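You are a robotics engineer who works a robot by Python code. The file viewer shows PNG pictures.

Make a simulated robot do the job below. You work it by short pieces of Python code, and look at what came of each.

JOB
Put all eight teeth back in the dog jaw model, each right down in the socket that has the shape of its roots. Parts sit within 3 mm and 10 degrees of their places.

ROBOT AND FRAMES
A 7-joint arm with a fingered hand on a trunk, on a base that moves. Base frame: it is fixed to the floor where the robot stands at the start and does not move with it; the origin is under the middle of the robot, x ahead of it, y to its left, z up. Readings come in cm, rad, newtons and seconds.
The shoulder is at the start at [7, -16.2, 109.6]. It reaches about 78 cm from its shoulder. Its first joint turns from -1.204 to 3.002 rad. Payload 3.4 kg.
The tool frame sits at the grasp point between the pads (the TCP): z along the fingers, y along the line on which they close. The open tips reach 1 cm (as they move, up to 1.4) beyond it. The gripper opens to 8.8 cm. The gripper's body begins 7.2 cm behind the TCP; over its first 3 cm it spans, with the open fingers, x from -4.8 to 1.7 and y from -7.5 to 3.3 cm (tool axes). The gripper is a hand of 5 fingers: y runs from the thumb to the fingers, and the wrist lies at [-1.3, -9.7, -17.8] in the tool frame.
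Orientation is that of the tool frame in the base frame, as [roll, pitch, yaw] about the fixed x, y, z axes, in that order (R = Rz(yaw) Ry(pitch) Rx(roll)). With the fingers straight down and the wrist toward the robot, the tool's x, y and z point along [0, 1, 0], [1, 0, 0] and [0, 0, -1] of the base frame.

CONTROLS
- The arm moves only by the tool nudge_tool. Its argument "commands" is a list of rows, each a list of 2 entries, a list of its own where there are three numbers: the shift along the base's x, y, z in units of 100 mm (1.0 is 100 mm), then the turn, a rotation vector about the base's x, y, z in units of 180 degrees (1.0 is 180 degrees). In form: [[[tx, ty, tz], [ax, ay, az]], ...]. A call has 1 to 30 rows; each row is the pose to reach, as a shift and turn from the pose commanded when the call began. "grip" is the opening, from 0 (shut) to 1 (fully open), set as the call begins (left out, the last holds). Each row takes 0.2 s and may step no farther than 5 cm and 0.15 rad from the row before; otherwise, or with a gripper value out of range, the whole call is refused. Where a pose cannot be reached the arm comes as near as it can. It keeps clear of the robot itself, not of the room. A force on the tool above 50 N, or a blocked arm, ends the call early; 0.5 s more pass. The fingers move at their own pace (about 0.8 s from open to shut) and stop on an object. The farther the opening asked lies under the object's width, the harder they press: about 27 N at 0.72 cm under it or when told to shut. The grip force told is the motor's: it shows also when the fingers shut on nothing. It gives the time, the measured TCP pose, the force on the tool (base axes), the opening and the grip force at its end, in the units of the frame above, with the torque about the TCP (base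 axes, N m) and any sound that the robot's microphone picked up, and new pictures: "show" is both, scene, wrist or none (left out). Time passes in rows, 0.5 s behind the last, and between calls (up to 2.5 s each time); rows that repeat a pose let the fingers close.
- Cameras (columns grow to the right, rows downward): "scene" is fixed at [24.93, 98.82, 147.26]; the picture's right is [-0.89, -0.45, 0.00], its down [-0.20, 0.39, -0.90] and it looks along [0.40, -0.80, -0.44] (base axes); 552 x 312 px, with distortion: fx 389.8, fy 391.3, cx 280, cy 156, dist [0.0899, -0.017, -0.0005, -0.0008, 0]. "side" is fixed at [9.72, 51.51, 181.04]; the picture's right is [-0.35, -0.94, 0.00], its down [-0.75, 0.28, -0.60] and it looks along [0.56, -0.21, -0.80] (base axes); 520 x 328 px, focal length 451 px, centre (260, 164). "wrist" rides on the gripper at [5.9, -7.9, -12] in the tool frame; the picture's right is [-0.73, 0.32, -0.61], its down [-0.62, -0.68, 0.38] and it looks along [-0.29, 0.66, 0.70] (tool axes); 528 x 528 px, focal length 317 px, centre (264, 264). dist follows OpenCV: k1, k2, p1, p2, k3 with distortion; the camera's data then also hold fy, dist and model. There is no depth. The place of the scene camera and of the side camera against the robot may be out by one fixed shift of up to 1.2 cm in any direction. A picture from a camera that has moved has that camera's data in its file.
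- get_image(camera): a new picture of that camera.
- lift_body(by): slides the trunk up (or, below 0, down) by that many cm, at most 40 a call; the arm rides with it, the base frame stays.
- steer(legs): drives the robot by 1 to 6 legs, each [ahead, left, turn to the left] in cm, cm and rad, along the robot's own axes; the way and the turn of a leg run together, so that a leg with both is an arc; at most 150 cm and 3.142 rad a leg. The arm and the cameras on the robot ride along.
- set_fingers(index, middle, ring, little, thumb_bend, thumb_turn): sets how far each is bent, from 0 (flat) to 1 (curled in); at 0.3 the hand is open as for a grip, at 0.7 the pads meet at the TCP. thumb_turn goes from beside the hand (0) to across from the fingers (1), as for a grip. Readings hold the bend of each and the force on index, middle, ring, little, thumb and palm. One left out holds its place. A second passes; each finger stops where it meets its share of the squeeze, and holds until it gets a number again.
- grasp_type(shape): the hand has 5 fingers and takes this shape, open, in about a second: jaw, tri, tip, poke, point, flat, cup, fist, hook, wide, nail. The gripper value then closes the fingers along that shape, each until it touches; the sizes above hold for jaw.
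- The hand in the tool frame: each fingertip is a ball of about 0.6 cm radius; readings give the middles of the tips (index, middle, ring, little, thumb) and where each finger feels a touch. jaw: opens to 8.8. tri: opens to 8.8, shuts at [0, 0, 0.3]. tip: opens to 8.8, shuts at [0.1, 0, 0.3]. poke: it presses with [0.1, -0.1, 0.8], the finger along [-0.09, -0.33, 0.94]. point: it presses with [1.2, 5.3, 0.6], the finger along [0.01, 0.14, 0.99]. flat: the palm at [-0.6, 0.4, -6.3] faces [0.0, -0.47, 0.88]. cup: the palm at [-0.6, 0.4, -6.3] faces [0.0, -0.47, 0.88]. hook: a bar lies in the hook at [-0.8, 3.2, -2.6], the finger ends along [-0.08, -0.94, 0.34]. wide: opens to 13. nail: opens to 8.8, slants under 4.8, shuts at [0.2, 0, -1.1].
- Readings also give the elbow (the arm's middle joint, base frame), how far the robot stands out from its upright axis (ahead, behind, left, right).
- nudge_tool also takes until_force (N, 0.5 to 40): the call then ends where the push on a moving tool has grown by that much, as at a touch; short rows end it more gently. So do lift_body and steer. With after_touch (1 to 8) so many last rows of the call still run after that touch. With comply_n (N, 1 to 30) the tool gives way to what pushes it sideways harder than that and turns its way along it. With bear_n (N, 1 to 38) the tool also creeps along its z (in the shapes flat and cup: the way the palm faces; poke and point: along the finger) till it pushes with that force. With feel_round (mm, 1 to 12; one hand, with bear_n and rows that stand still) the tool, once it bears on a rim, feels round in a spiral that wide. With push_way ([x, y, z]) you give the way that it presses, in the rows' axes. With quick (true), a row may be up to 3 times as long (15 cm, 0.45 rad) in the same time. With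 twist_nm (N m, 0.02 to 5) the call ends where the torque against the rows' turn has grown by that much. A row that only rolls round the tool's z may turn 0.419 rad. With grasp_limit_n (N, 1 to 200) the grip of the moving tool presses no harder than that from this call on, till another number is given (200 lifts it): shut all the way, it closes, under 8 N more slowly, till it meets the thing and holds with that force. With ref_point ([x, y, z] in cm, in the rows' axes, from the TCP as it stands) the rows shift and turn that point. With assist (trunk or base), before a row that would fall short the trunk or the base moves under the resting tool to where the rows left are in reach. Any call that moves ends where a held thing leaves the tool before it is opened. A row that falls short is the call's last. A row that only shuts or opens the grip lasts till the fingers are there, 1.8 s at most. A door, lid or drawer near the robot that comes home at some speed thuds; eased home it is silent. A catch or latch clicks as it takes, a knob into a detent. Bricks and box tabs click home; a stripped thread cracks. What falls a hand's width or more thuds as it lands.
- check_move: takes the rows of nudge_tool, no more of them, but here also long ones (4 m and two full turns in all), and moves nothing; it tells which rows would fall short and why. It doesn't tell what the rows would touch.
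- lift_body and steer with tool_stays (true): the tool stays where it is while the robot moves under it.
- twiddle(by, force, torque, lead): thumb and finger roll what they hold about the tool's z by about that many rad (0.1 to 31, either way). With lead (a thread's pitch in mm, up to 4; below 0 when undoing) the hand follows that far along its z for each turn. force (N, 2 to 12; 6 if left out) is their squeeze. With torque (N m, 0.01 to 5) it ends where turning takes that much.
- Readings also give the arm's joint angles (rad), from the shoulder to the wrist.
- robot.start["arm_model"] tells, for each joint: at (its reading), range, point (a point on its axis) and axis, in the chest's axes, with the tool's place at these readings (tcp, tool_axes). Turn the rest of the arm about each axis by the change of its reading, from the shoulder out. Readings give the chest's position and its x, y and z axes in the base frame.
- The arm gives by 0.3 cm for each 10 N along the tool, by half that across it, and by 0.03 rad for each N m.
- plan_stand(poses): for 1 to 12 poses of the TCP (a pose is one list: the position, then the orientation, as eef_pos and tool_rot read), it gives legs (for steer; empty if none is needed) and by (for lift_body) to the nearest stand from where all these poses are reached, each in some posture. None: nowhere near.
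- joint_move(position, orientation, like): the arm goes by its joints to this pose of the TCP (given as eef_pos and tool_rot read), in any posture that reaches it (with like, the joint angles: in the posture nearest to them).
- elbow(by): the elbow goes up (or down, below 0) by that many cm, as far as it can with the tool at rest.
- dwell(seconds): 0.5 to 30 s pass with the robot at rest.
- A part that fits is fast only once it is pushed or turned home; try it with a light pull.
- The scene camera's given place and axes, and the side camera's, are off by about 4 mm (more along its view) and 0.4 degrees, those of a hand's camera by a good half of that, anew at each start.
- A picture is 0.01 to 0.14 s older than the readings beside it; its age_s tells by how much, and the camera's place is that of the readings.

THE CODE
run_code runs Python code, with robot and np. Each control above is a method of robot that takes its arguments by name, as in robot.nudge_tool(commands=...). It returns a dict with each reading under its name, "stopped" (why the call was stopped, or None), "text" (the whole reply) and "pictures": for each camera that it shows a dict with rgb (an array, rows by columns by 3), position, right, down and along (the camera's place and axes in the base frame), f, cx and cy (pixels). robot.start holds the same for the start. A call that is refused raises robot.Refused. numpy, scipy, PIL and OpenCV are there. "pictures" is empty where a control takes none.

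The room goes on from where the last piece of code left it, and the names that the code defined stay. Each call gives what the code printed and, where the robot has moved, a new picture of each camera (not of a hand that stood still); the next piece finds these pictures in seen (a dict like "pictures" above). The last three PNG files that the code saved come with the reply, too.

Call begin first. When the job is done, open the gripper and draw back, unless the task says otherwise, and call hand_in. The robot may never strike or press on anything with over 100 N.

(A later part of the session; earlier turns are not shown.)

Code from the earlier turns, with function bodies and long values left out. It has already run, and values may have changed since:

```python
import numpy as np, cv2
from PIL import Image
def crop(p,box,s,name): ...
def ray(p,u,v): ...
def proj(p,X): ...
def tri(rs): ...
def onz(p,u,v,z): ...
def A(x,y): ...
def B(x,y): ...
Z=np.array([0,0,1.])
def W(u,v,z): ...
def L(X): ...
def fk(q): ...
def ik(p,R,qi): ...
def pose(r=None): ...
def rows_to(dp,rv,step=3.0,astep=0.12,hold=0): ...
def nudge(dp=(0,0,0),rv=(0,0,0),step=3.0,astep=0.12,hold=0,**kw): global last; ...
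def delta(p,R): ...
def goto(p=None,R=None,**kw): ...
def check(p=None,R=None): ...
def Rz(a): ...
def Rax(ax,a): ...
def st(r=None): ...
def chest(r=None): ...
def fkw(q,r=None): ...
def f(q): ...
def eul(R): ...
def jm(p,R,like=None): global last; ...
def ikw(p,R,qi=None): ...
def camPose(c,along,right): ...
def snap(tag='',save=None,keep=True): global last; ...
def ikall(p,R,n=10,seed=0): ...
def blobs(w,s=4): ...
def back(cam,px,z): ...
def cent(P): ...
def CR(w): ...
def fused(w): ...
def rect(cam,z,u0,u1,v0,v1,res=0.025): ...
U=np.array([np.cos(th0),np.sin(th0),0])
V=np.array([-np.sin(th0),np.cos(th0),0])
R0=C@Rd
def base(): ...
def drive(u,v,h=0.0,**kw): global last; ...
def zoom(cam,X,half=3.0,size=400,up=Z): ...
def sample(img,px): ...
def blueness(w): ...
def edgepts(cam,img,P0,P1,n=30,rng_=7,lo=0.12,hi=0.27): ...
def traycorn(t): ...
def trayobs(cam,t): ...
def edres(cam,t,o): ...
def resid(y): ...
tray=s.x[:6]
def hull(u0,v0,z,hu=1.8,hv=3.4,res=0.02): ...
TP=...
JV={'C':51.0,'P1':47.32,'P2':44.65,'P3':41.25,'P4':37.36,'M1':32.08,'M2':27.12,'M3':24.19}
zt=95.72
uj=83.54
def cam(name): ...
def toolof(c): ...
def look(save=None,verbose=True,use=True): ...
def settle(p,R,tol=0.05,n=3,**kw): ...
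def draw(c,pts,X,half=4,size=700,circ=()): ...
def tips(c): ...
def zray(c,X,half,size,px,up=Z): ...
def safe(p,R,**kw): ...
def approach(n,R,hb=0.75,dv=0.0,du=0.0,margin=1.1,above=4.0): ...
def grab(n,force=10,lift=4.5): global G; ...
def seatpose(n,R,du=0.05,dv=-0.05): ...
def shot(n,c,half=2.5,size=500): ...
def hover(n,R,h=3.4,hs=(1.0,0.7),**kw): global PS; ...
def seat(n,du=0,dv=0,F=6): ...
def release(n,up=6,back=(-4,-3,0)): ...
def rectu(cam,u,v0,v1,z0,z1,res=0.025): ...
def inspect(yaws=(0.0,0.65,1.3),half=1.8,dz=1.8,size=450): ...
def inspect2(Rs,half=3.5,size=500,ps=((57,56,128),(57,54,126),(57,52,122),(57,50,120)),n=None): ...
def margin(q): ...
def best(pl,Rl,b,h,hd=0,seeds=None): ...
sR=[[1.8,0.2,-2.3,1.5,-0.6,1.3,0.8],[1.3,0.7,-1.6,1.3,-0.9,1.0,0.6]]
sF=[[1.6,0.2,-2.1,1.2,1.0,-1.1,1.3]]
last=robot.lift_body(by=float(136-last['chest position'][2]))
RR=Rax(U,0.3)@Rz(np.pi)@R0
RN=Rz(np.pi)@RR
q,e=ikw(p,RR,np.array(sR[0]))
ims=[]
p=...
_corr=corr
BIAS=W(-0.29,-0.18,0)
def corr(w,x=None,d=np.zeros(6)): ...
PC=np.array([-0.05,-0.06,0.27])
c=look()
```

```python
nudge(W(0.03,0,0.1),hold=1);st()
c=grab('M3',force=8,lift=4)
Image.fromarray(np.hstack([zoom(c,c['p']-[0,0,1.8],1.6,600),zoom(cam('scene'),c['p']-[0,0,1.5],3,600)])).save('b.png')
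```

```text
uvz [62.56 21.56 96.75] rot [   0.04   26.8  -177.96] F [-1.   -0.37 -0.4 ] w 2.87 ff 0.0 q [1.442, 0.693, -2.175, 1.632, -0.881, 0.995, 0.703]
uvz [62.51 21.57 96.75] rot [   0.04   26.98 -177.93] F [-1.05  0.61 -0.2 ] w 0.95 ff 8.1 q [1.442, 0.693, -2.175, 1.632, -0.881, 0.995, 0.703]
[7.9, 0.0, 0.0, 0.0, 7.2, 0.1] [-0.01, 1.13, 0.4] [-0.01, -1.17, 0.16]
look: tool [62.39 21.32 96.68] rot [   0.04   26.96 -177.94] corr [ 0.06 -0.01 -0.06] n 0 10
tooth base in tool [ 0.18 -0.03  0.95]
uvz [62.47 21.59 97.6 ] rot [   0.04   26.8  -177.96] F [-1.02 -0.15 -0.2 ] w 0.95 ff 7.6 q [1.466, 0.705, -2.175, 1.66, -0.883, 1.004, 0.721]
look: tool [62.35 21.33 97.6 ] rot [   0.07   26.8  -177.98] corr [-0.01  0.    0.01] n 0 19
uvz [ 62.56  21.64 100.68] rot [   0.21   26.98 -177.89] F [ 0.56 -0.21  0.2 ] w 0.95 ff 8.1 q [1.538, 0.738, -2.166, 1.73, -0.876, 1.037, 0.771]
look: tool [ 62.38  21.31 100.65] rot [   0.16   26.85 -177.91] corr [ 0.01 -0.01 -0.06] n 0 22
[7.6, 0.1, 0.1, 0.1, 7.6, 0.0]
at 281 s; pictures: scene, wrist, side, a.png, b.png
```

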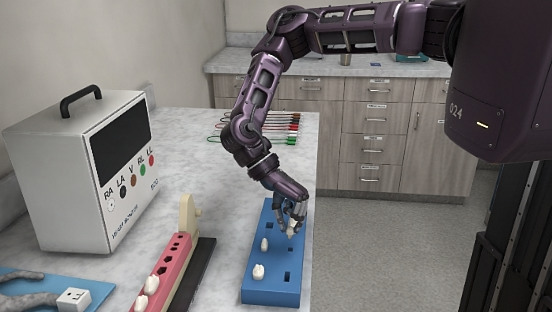

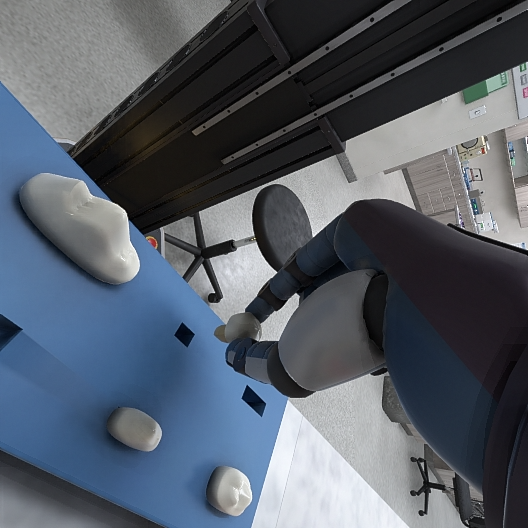

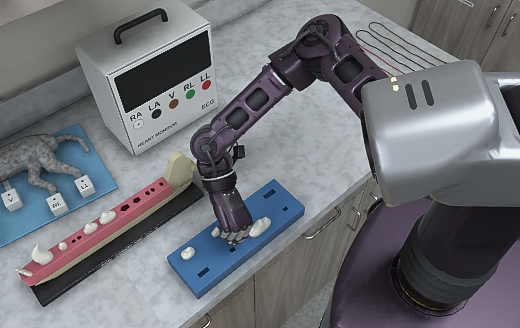

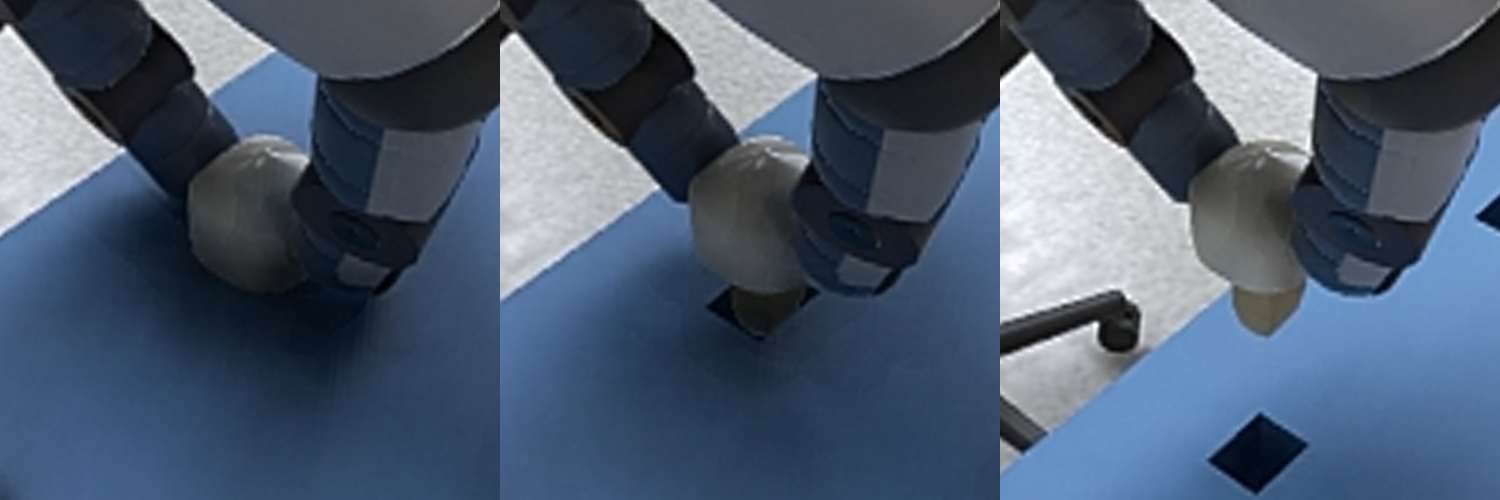

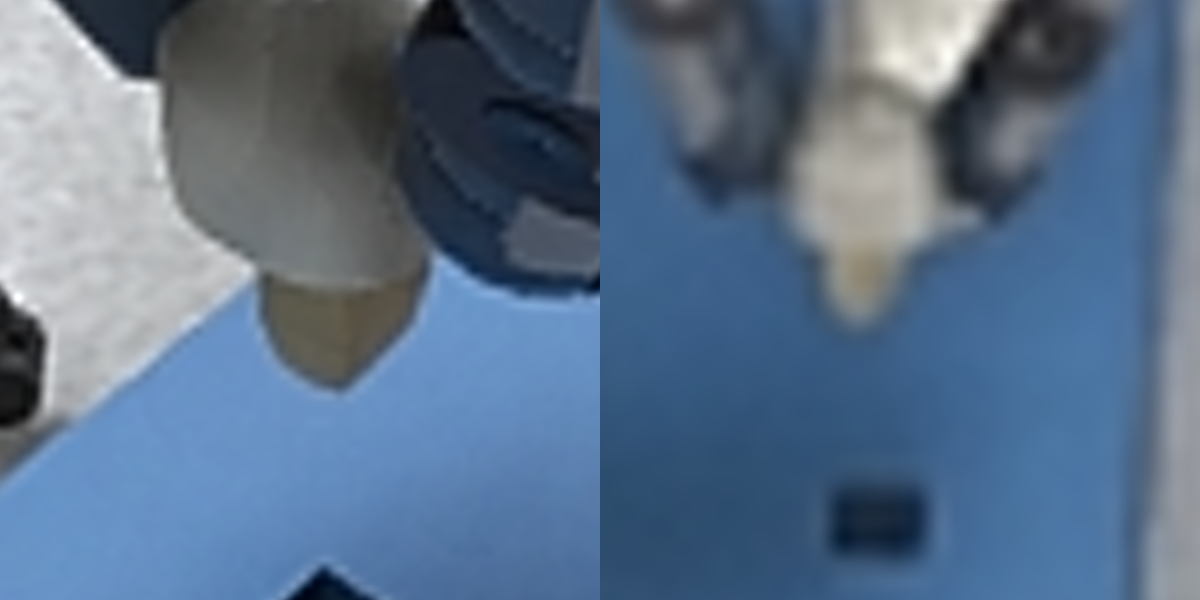

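```python
safe(W(62.4,21.4,110),RR)
o=inspect2([Rz(y)@RR for y in(0,-0.35,-0.7)],half=2.2,n='M3',ps=((57,52,128),(57,48,124),(57,44,122),(57,40,118)))
st()
Image.fromarray(np.hstack([zoom(c,c['p']+c['R']@np.array([0.5,0,1.8]),1.3,500,up=c['R']@G['R'].T@Z) for s1,c in o])).save('b.png')
```

```text
uvz [ 57.05  51.72 127.89] rot [ -7.53 -21.23 138.67] F [-0.53  0.31 -0.8 ] w 1.07 ff 8.1 q [2.107, 0.082, -1.906, 1.611, -0.613, 0.684, 2.019]
at 288 s; pictures: scene, wrist, side, a.png, b.png
```

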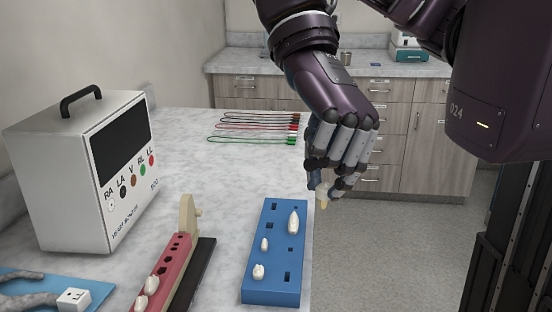

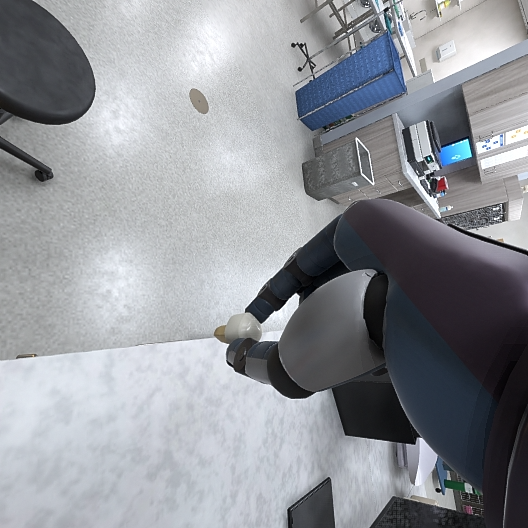

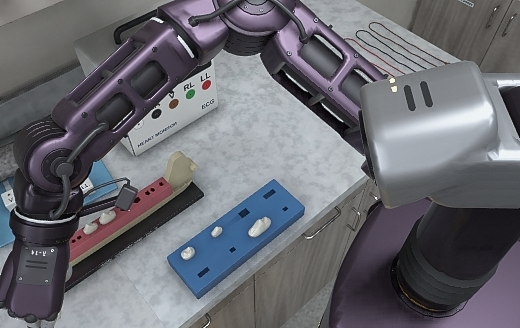

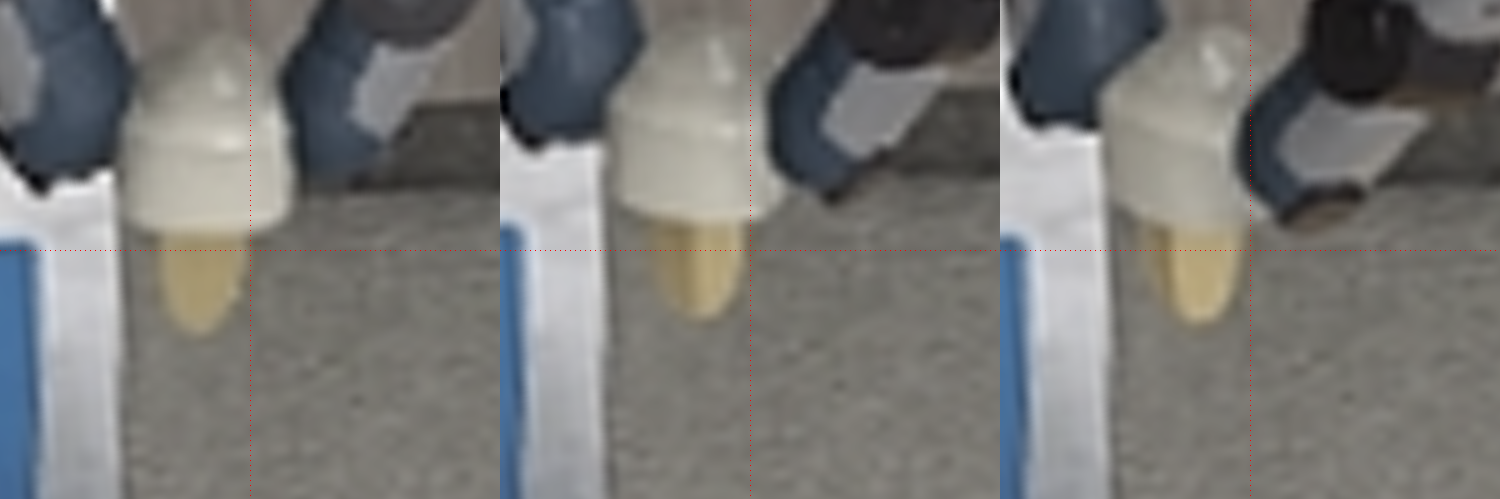

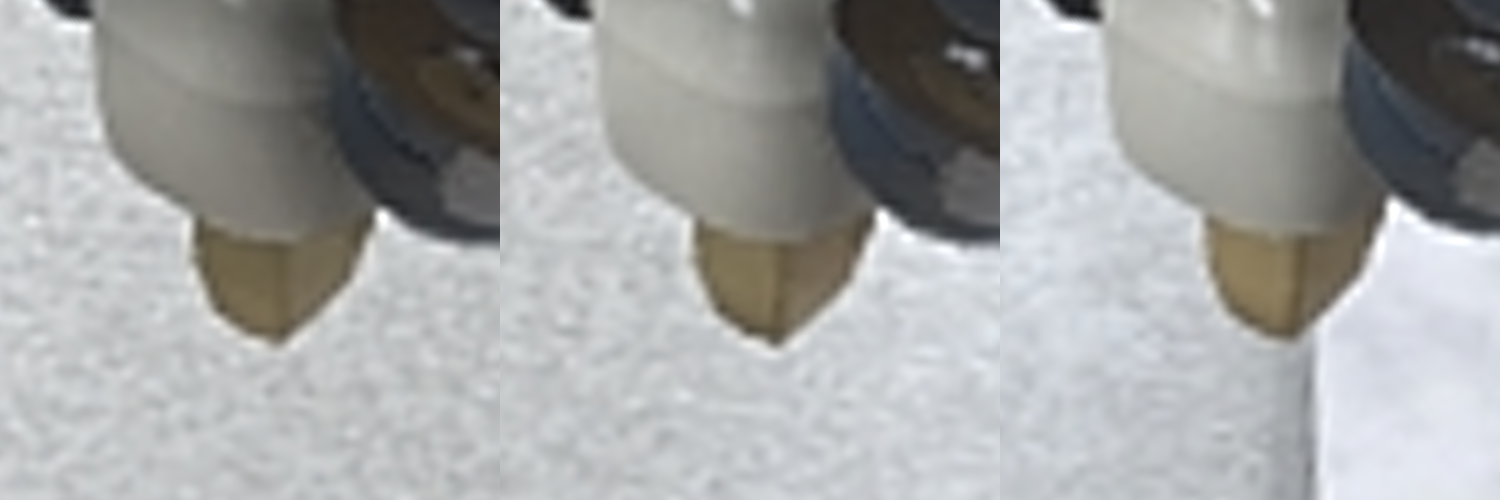

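```python
safe(W(60,36,118),RR);safe(W(62.4,21.4,108),RR)
pg=G['p'];safe(pg+[0,0,3],G['R'],hold=1);c=settle(pg+[0,0,3],G['R']);ims=[zoom(c,c['p']-[0,0,2],2.5,500)]
for dz in(1.2,0.6):
    nudge([0,0,-dz],step=0.25,until_force=3);c=look();ims.append(zoom(c,c['p']-[0,0,2],2.5,500));st()
    if last['stopped']:break
print(L(pg-c['p']));Image.fromarray(np.hstack(ims)).save('a.png')
```

```text
look: tool [62.42 21.29 99.62] rot [  -0.27   26.73 -177.88] corr [ 0.02 -0.02 -0.09] n 0 21
look: tool [62.33 21.41 98.47] rot [  -0.18   26.75 -177.85] corr [-0.01  0.   -0.04] n 0 20
uvz [62.52 21.56 98.54] rot [  -0.25   26.79 -177.88] F [0.71 0.48 0.  ] w 1.06 ff 7.5 q [1.431, 0.745, -2.07, 1.688, -0.949, 1.07, 0.787]
look: tool [62.42 21.4  97.96] rot [  -0.17   26.79 -177.83] corr [-0.01  0.    0.01] n 0 14
uvz [62.74 21.56 97.98] rot [  -0.25   26.79 -177.88] F [0.36 0.4  1.3 ] w 0.94 ff 7.7 q [1.417, 0.74, -2.07, 1.672, -0.953, 1.066, 0.777]
[-0.03 -0.08 -1.28]
at 296 s; pictures: scene, wrist, side, a.png
```

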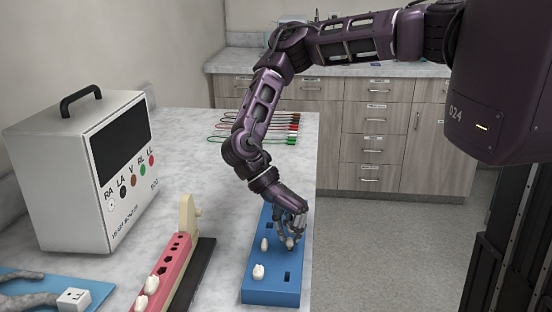

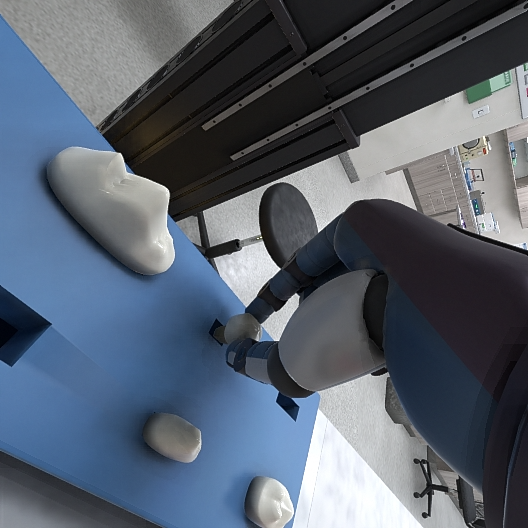

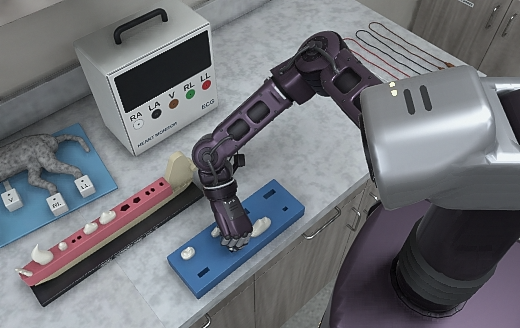

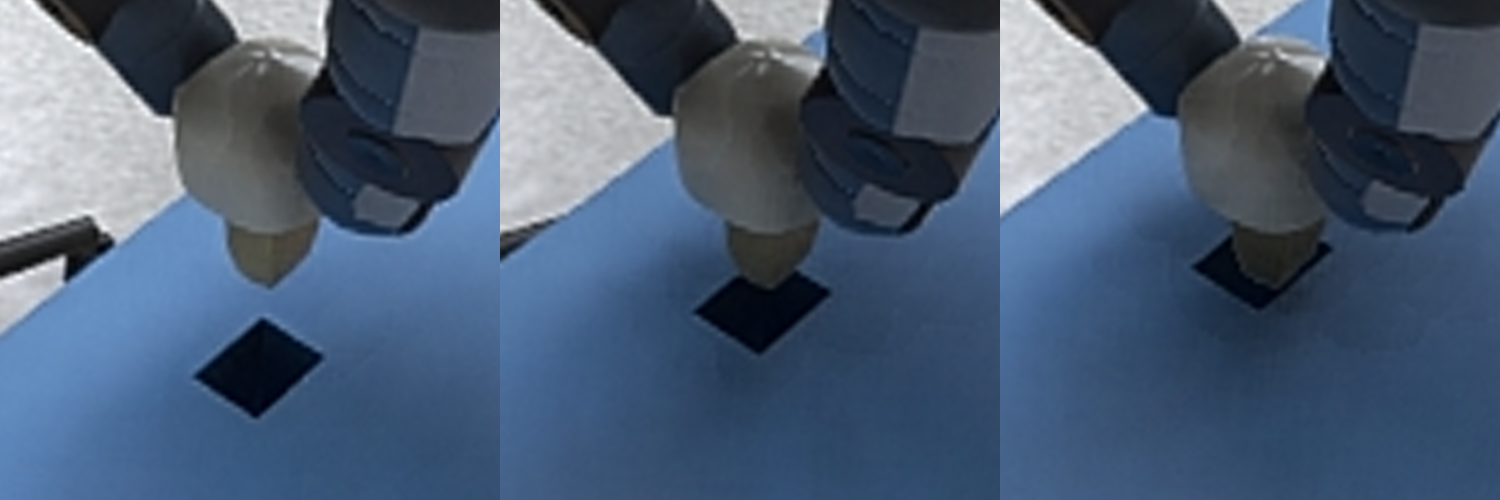

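```python
nudge(W(-0.08,-0.1,0));nudge([0,0,-1.6],step=0.15,until_force=4);c=look();st();print(L(pg-c['p']))
ims=[zoom(c,c['p']-[0,0,1],2.5,500)]
if abs((pg-c['p'])[2])<0.15:
    nudge(grip=0.32,hold=4);nudge([0,0,5],step=1,hold=1);c=look();ims.append(zoom(c,W(*TP['M3'],96.3),2.5,500))
Image.fromarray(np.hstack(ims)).save('a.png')
```

```text
STOP: stopped in row 11: the force on the tool changed by as much as was asked; the commanded pose now lies on the row's line, as far along as the tool got
look: tool [62.3  21.31 96.65] rot [  -0.19   26.7  -177.88] corr [ 0.05 -0.01 -0.05] n 0 11
uvz [62.41 21.57 96.75] rot [  -0.25   26.79 -177.88] F [-0.02  1.08  2.5 ] w 0.99 ff 7.8 q [1.384, 0.728, -2.07, 1.644, -0.96, 1.052, 0.757]
[0.09 0.01 0.03]
look: tool [ 62.32  21.27 101.56] rot [  -0.21   26.84 -177.81] corr [-0.04  0.03 -0.06] n 0 35
at 304 s; pictures: scene, wrist, side, a.png
```

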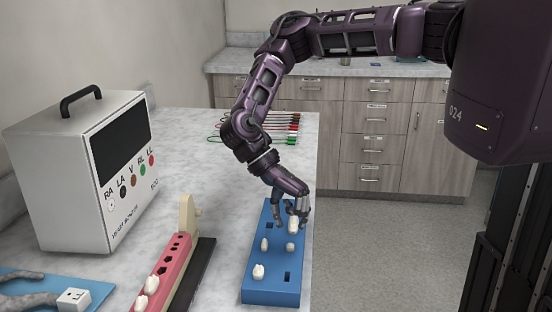

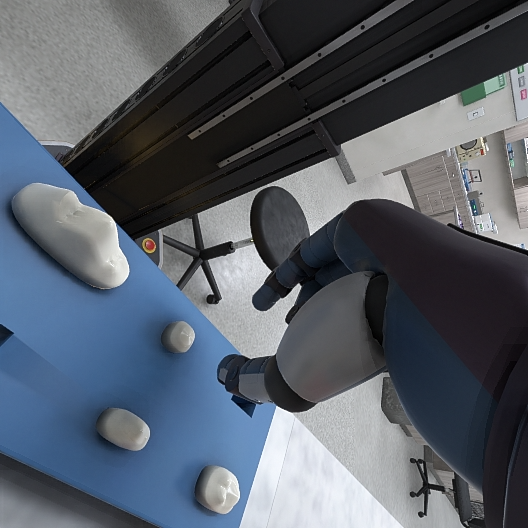

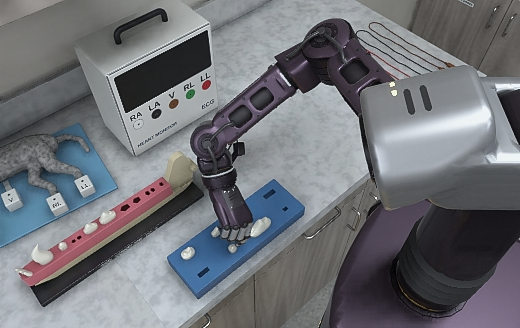

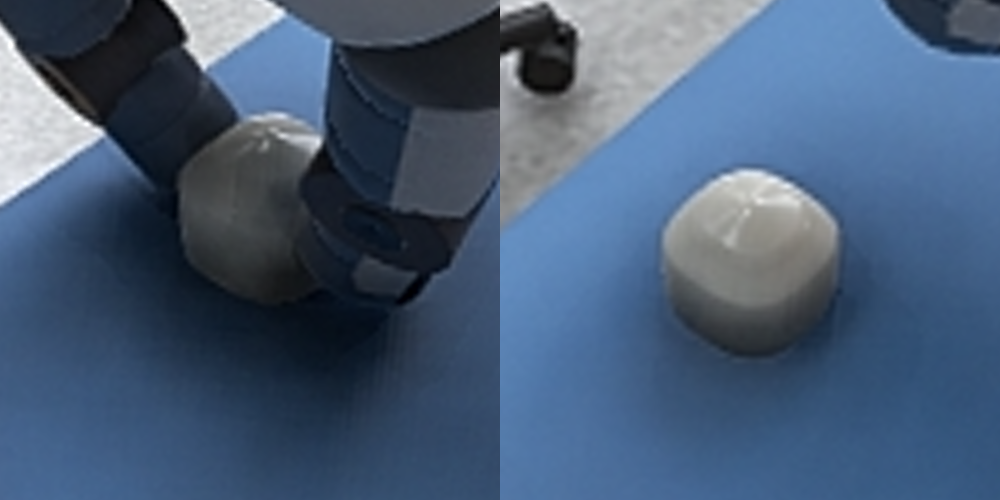

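```python
safe(W(64,24,103),RR)
c=approach('M2',RR,hb=0.75,margin=1.1)
if not last['stopped']:
    c=grab('M2',force=10,lift=4.5)
    Image.fromarray(zoom(c,c['p']-[0,0,1.8],2,700)).save('b.png')
```

```text
look: tool [ 67.58  28.76 100.69] rot [   0.16   26.86 -177.72] corr [ 0.05 -0.06 -0.11] n 0 39
look: tool [67.57 28.8  96.76] rot [   0.16   26.74 -177.85] corr [ 0.08 -0.05 -0.14] n 0 18
uvz [67.65 29.08 96.93] rot [   0.09   26.6  -177.83] F [ 0.61  1.05 -0.6 ] w 3.01 ff 0.1 q [1.34, 0.466, -1.963, 1.262, -0.869, 1.199, 0.703]
[0.0, 0.1, 0.1, 0.0, 0.0, 0.0]
uvz [67.65 29.09 96.96] rot [   0.09   26.78 -177.8 ] F [-1.05  0.61  0.1 ] w 1.48 ff 10.3 q [1.34, 0.466, -1.963, 1.262, -0.869, 1.201, 0.703]
[8.9, 0.0, 0.0, 0.0, 8.1, 0.0] [0.01, 1.12, 0.31] [0.03, -1.46, 0.19]
look: tool [67.58 28.84 96.79] rot [   0.17   26.83 -177.84] corr [ 0.09 -0.03 -0.13] n 0 23
tooth base in tool [ 0.22 -0.04  1.05]
uvz [67.74 29.1  97.82] rot [   0.09   26.6  -177.83] F [-0.07 -0.19 -0.1 ] w 1.48 ff 10.3 q [1.361, 0.48, -1.962, 1.295, -0.869, 1.203, 0.726]
look: tool [67.53 28.86 97.8 ] rot [   0.12   26.75 -177.77] corr [ 0.02 -0.   -0.02] n 0 16
uvz [ 67.64  29.09 101.34] rot [   0.09   26.78 -177.8 ] F [ 0.05 -1.3   0.2 ] w 1.48 ff 10.1 q [1.452, 0.511, -1.977, 1.381, -0.834, 1.216, 0.773]
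look: tool [ 67.55  28.78 101.18] rot [   0.16   26.83 -177.79] corr [ 0.06 -0.06 -0.11] n 0 30
[8.5, 0.0, 0.0, 0.0, 8.0, 0.1]
at 315 s; pictures: scene, wrist, side, a.png, b.png
```

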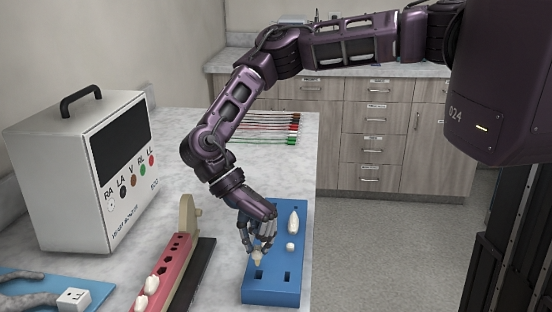

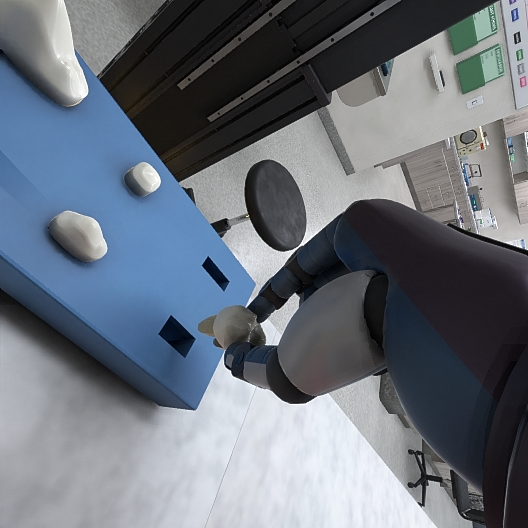

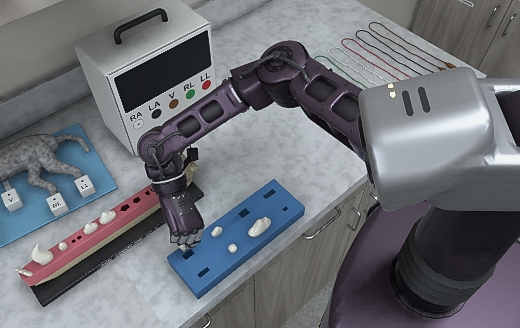

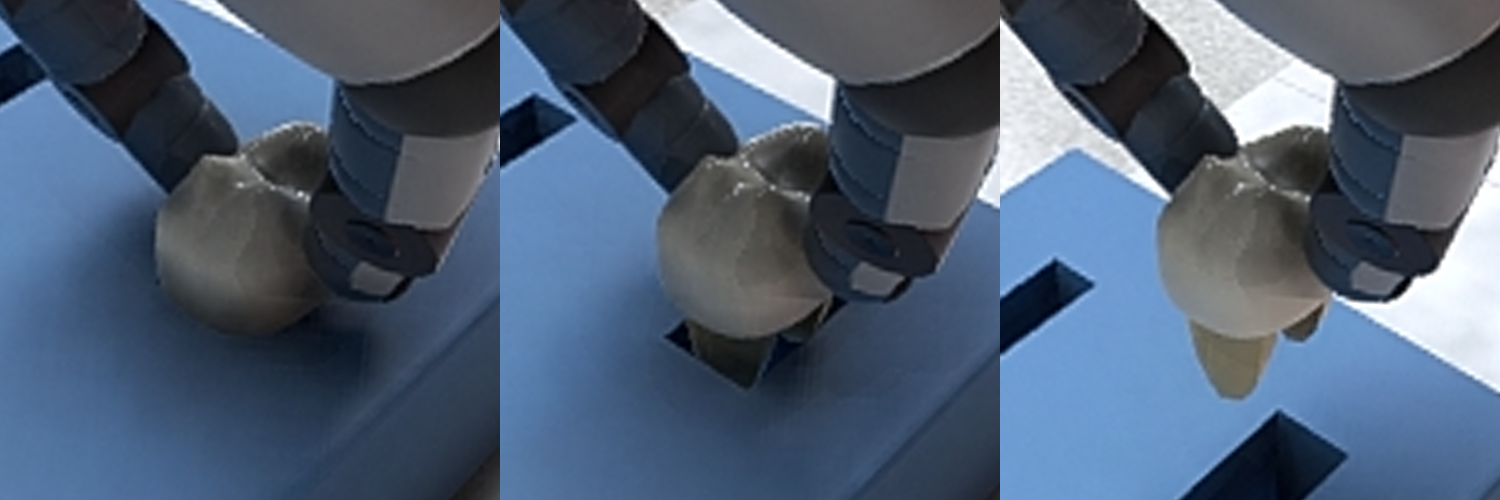

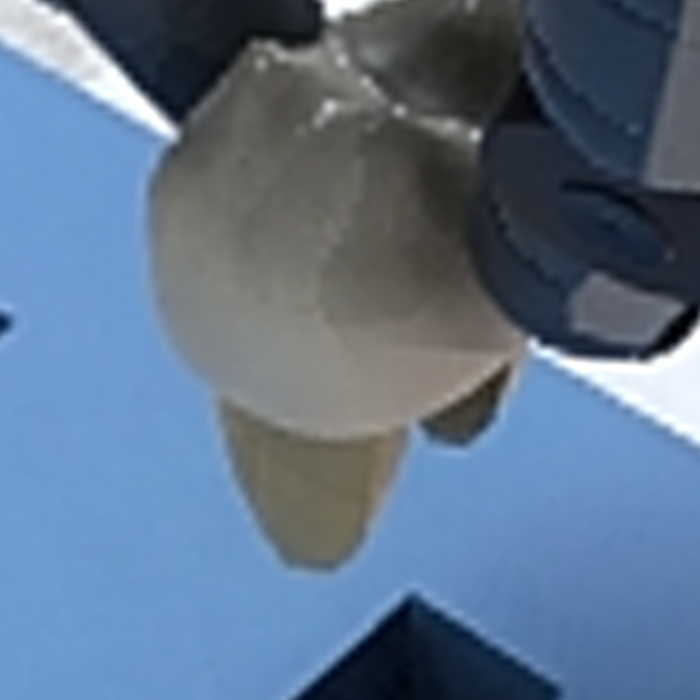

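```python
def flip(p,R,seed):
    q,e=ikw(p,R,np.array(seed));q0_=np.array(last['joint angles'])
    path=np.array([L(fkw(q0_+(q-q0_)*t)[0]) for t in np.linspace(0,1,9)]);print(q,round(e,3),'path u max',path[:,0].max().round(1),'z min',path[:,2].min().round(1))
    assert e<0.1
    jm(p,R,q);st()
safe(W(66,28,108),RR);safe(W(62,28,116),RR)
flip(W(70,28,114),RN,sF[0])
c=look();Image.fromarray(zoom(c,c['p']-[0,0,1.8],2,700)).save('b.png')
```

```text
[ 2.17  0.12 -2.43  2.07  1.31 -1.21  2.08] 0.002 path u max 70.0 z min 113.6
uvz [ 69.91  28.06 114.  ] rot [-17.07  -0.07  -0.15] F [ 0.28 -0.11  0.  ] w 1.25 ff 10.5 q [2.175, 0.113, -2.429, 2.073, 1.318, -1.201, 2.091]
look: tool [ 69.95  28.04 113.96] rot [-17.16  -0.08  -0.07] corr [ 0.03  0.01 -0.02] n 7 51
at 321 s; pictures: scene, wrist, side, b.png
```

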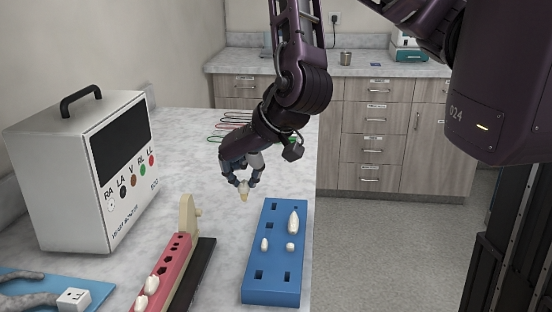

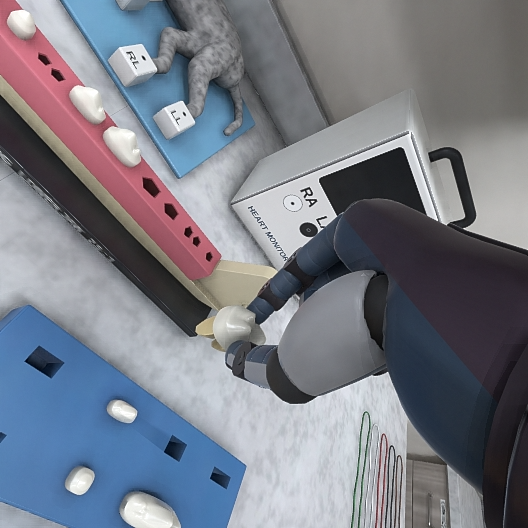

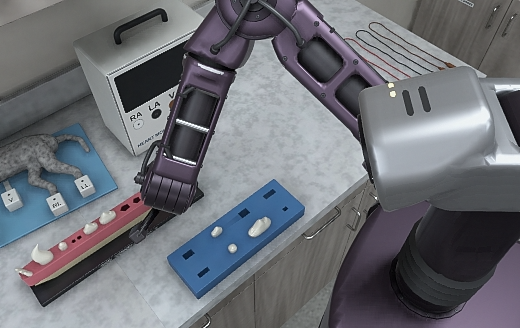

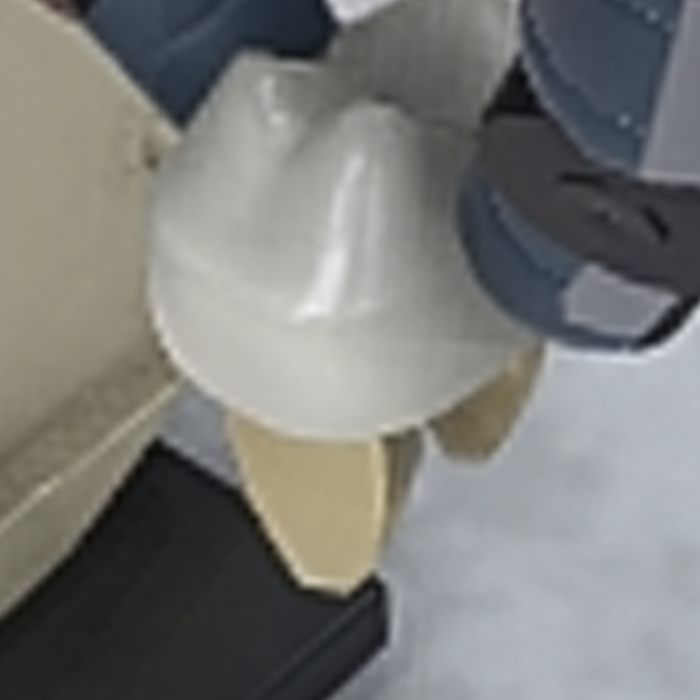

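```python
safe(W(80,28,109),RN)
c=hover('M2',RN,h=3.2,hs=(0.7,),du=0.05,dv=0.0)
Image.fromarray(zoom(cam('scene'),c['p']-[0,0,1.5],3.5,600)).save('b.png')
```

```text
look: tool [ 83.62  27.17 103.52] rot [-17.02   0.14  -0.04] corr [-0.05 -0.01 -0.02] n 2 0
uvz [ 83.63  27.41 102.71] rot [-16.96   0.08   0.05] F [ 0.56  0.64 -0.2 ] w 1.25 ff 9.6 q [1.679, 0.271, -2.299, 1.44, 1.04, -1.159, 1.662]
look: tool [ 83.63  27.28 102.79] rot [-16.98   0.09   0.02] corr [-0.01 -0.08  0.04] n 2 0
to seat [ 0.   -0.06 -2.48]
at 327 s; pictures: scene, wrist, side, a.png, b.png
```

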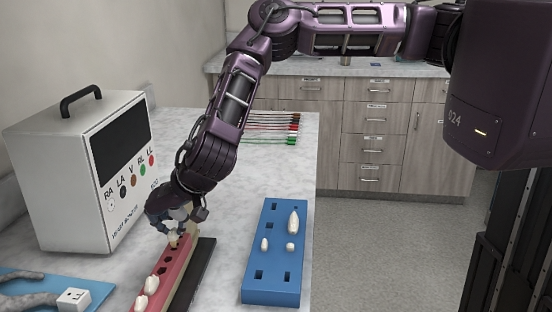

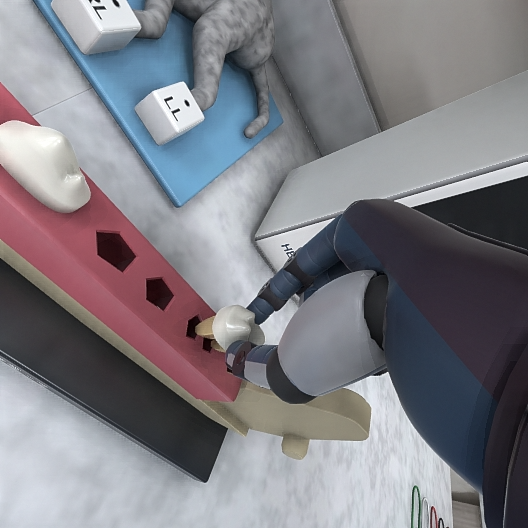

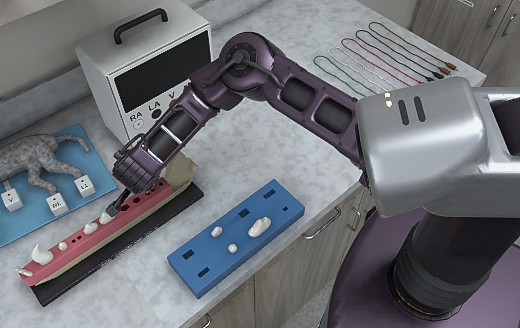

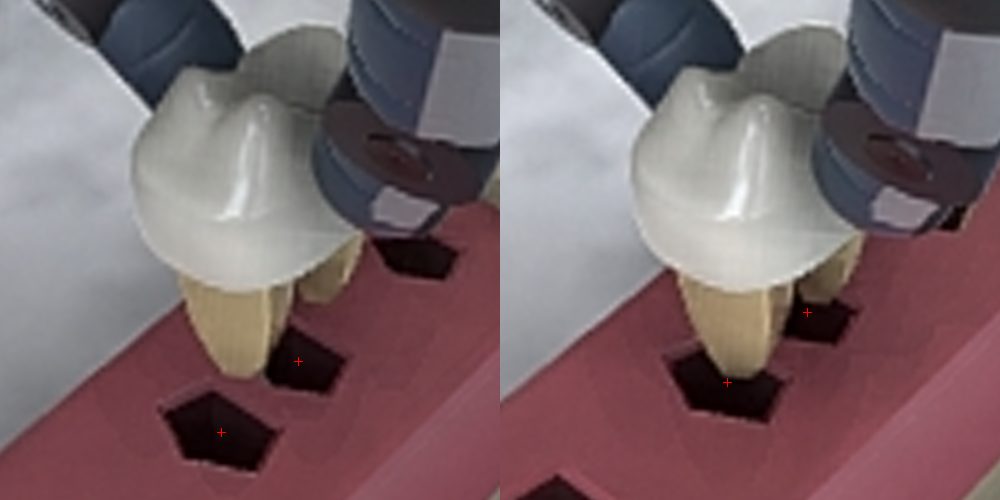

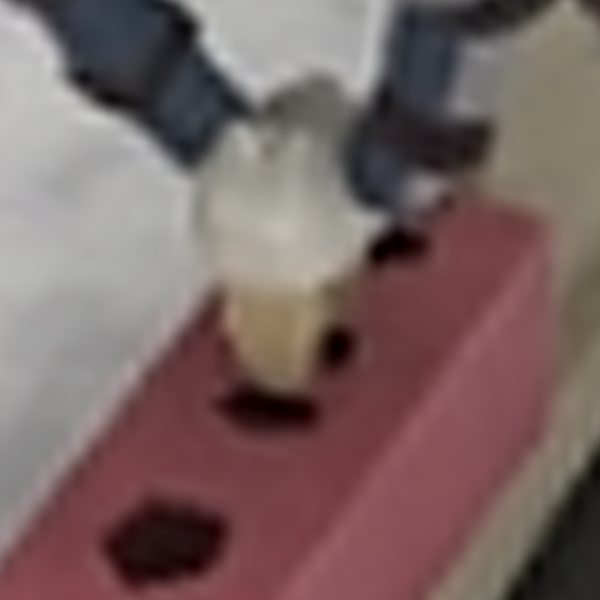

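```python
nudge(W(0.04,0,0),-V*0.035,hold=1);c=look();ims=[shot('M2',c)]
for dz in(0.6,0.6):
    nudge([0,0,-dz],step=0.2,until_force=3);st();c=look();ims.append(shot('M2',c))
    if last['stopped']:break
print(L(PS-c['p']));Image.fromarray(np.hstack(ims)).save('a.png')
```

```text
look: tool [ 83.71  27.33 102.84] rot [-17.37  -1.7   -0.26] corr [-0.02 -0.06 -0.  ] n 1 0
uvz [ 83.59  27.22 102.17] rot [-17.31  -1.7   -0.35] F [ 0.35 -0.77 -0.4 ] w 1.06 ff 9.9 q [1.663, 0.264, -2.311, 1.45, 0.99, -1.173, 1.712]
look: tool [ 83.59  27.23 102.2 ] rot [-17.28  -1.79  -0.3 ] corr [ 0.   -0.03  0.02] n 2 0
uvz [ 83.69  27.36 101.64] rot [-17.31  -1.72  -0.23] F [-0.11 -0.28 -0.1 ] w 1.06 ff 10.0 q [1.649, 0.258, -2.311, 1.436, 0.981, -1.168, 1.716]
look: tool [ 83.62  27.28 101.66] rot [-17.34  -1.74  -0.25] corr [-0.03 -0.08  0.02] n 2 0
[ 0.01 -0.07 -1.36]
at 330 s; pictures: scene, wrist, side, a.png
```

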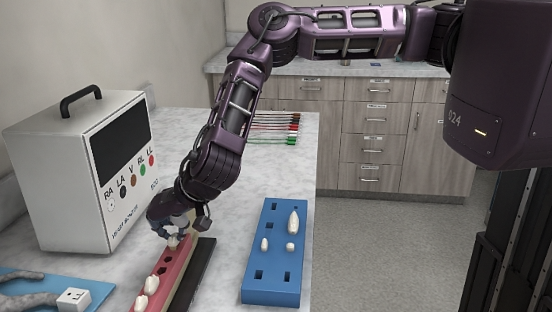

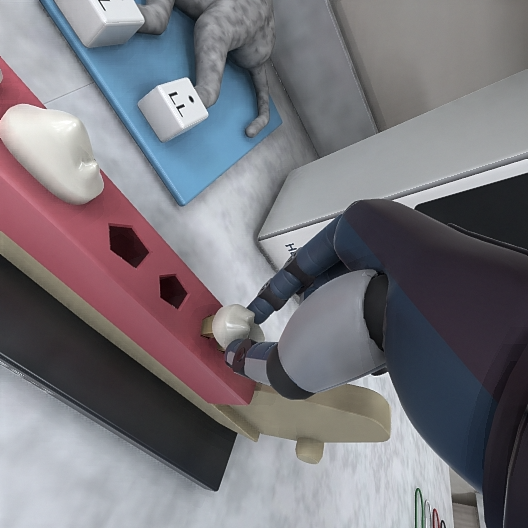

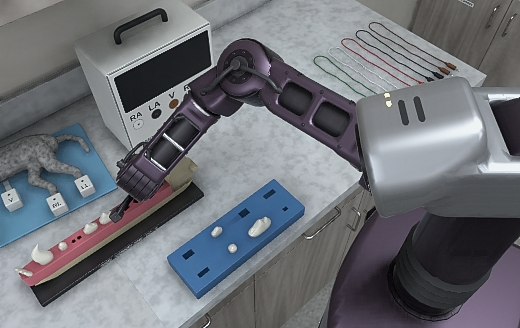

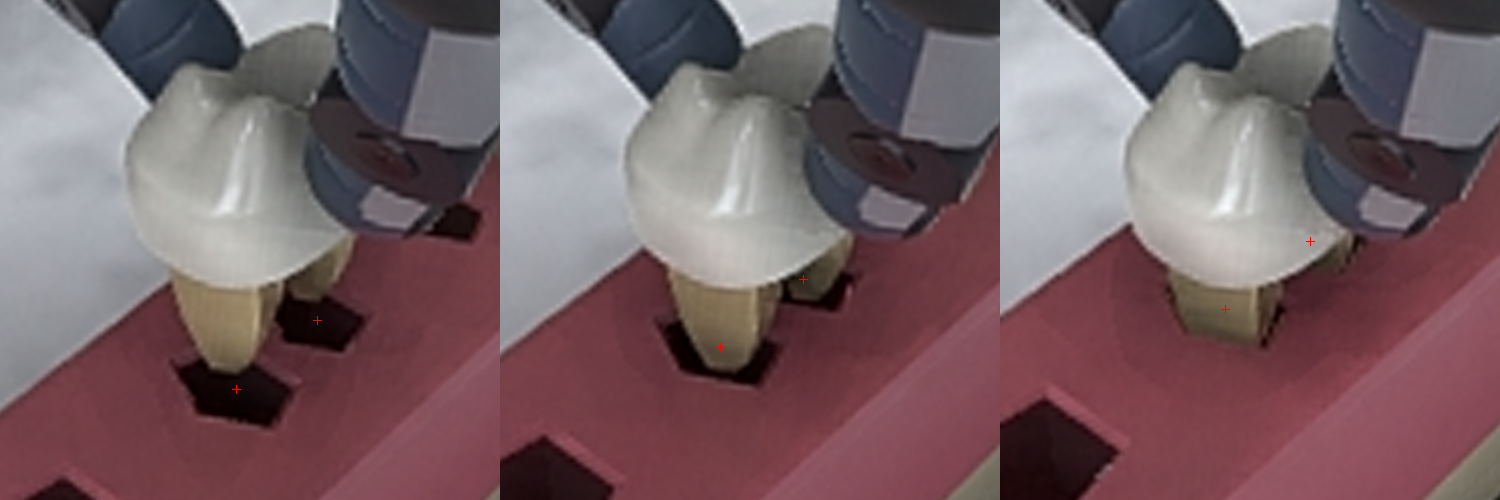

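```python
c=seat('M2',0,-0.03,F=6)
```

```text
uvz [ 83.7   27.33 100.67] rot [-17.31  -1.7   -0.35] F [-0.92 -0.19 -0.1 ] w 1.06 ff 10.4 q [1.621, 0.276, -2.271, 1.433, 0.953, -1.19, 1.7]
STOP: stopped in row 6: the force on the tool changed by as much as was asked; the commanded pose now lies on the row's line, as far along as the tool got
uvz [ 83.56  27.23 100.57] rot [-17.14  -1.78  -0.23] F [-0.34  1.09  1.7 ] w 1.05 ff 9.7 q [1.616, 0.276, -2.267, 1.426, 0.949, -1.189, 1.695]
look: tool [ 83.63  27.27 100.61] rot [-17.21  -1.84  -0.25] corr [ 0.05 -0.02  0.07] n 2 0
above seat [-0.    0.05  0.3 ] [8.2, 0.0, 0.1, 0.0, 8.8, 0.0]
at 333 s; pictures: scene, wrist, side, a.png
```

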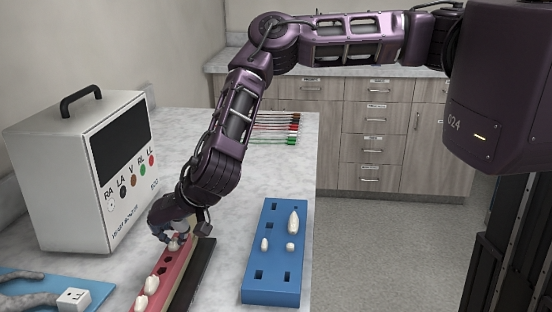

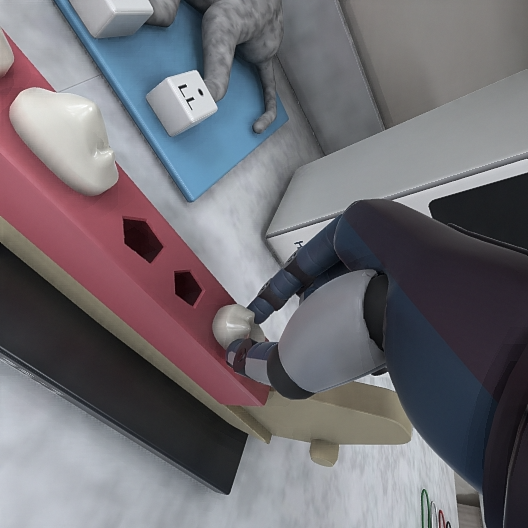

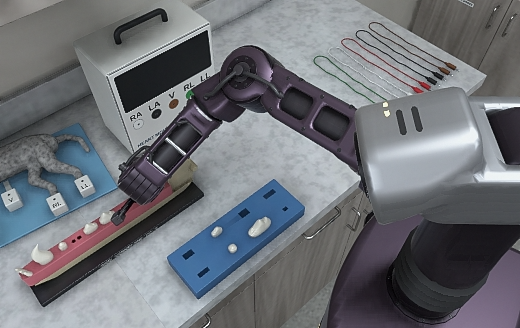

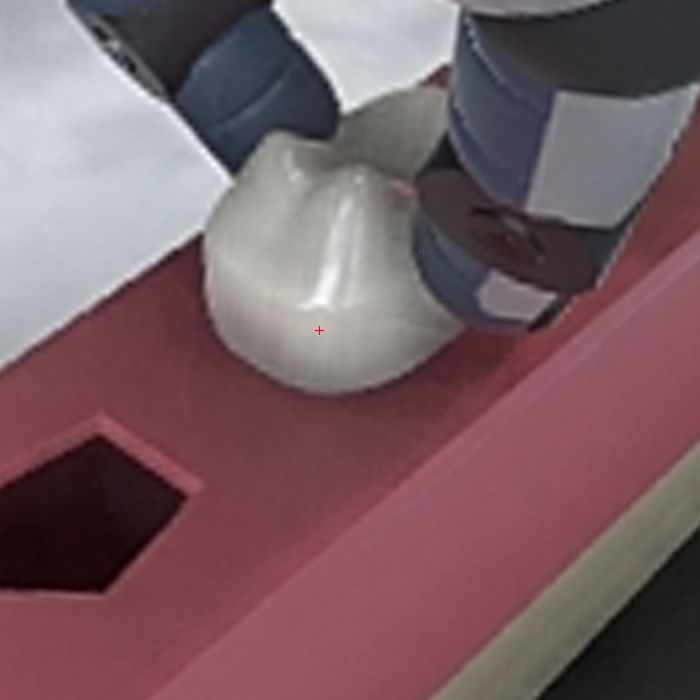

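```python
c=release('M2',up=6,back=(-7,0,0))
Image.fromarray(np.hstack([zoom(c,W(uj,JV['M2'],100),3,700),zoom(cam('scene'),W(uj,JV['M2'],100),3,700)])).save('b.png')
```

```text
uvz [ 83.86  27.2  100.49] rot [-17.31  -1.87  -0.32] F [-0.14  0.48 -0.4 ] w 3.11 ff 0.1 q [1.616, 0.276, -2.269, 1.426, 0.949, -1.189, 1.696]
look: tool [ 76.6   27.12 106.49] rot [-17.14  -1.91  -0.16] corr [-0.03  0.02 -0.  ] n 2 16
at 339 s; pictures: scene, wrist, side, b.png
```

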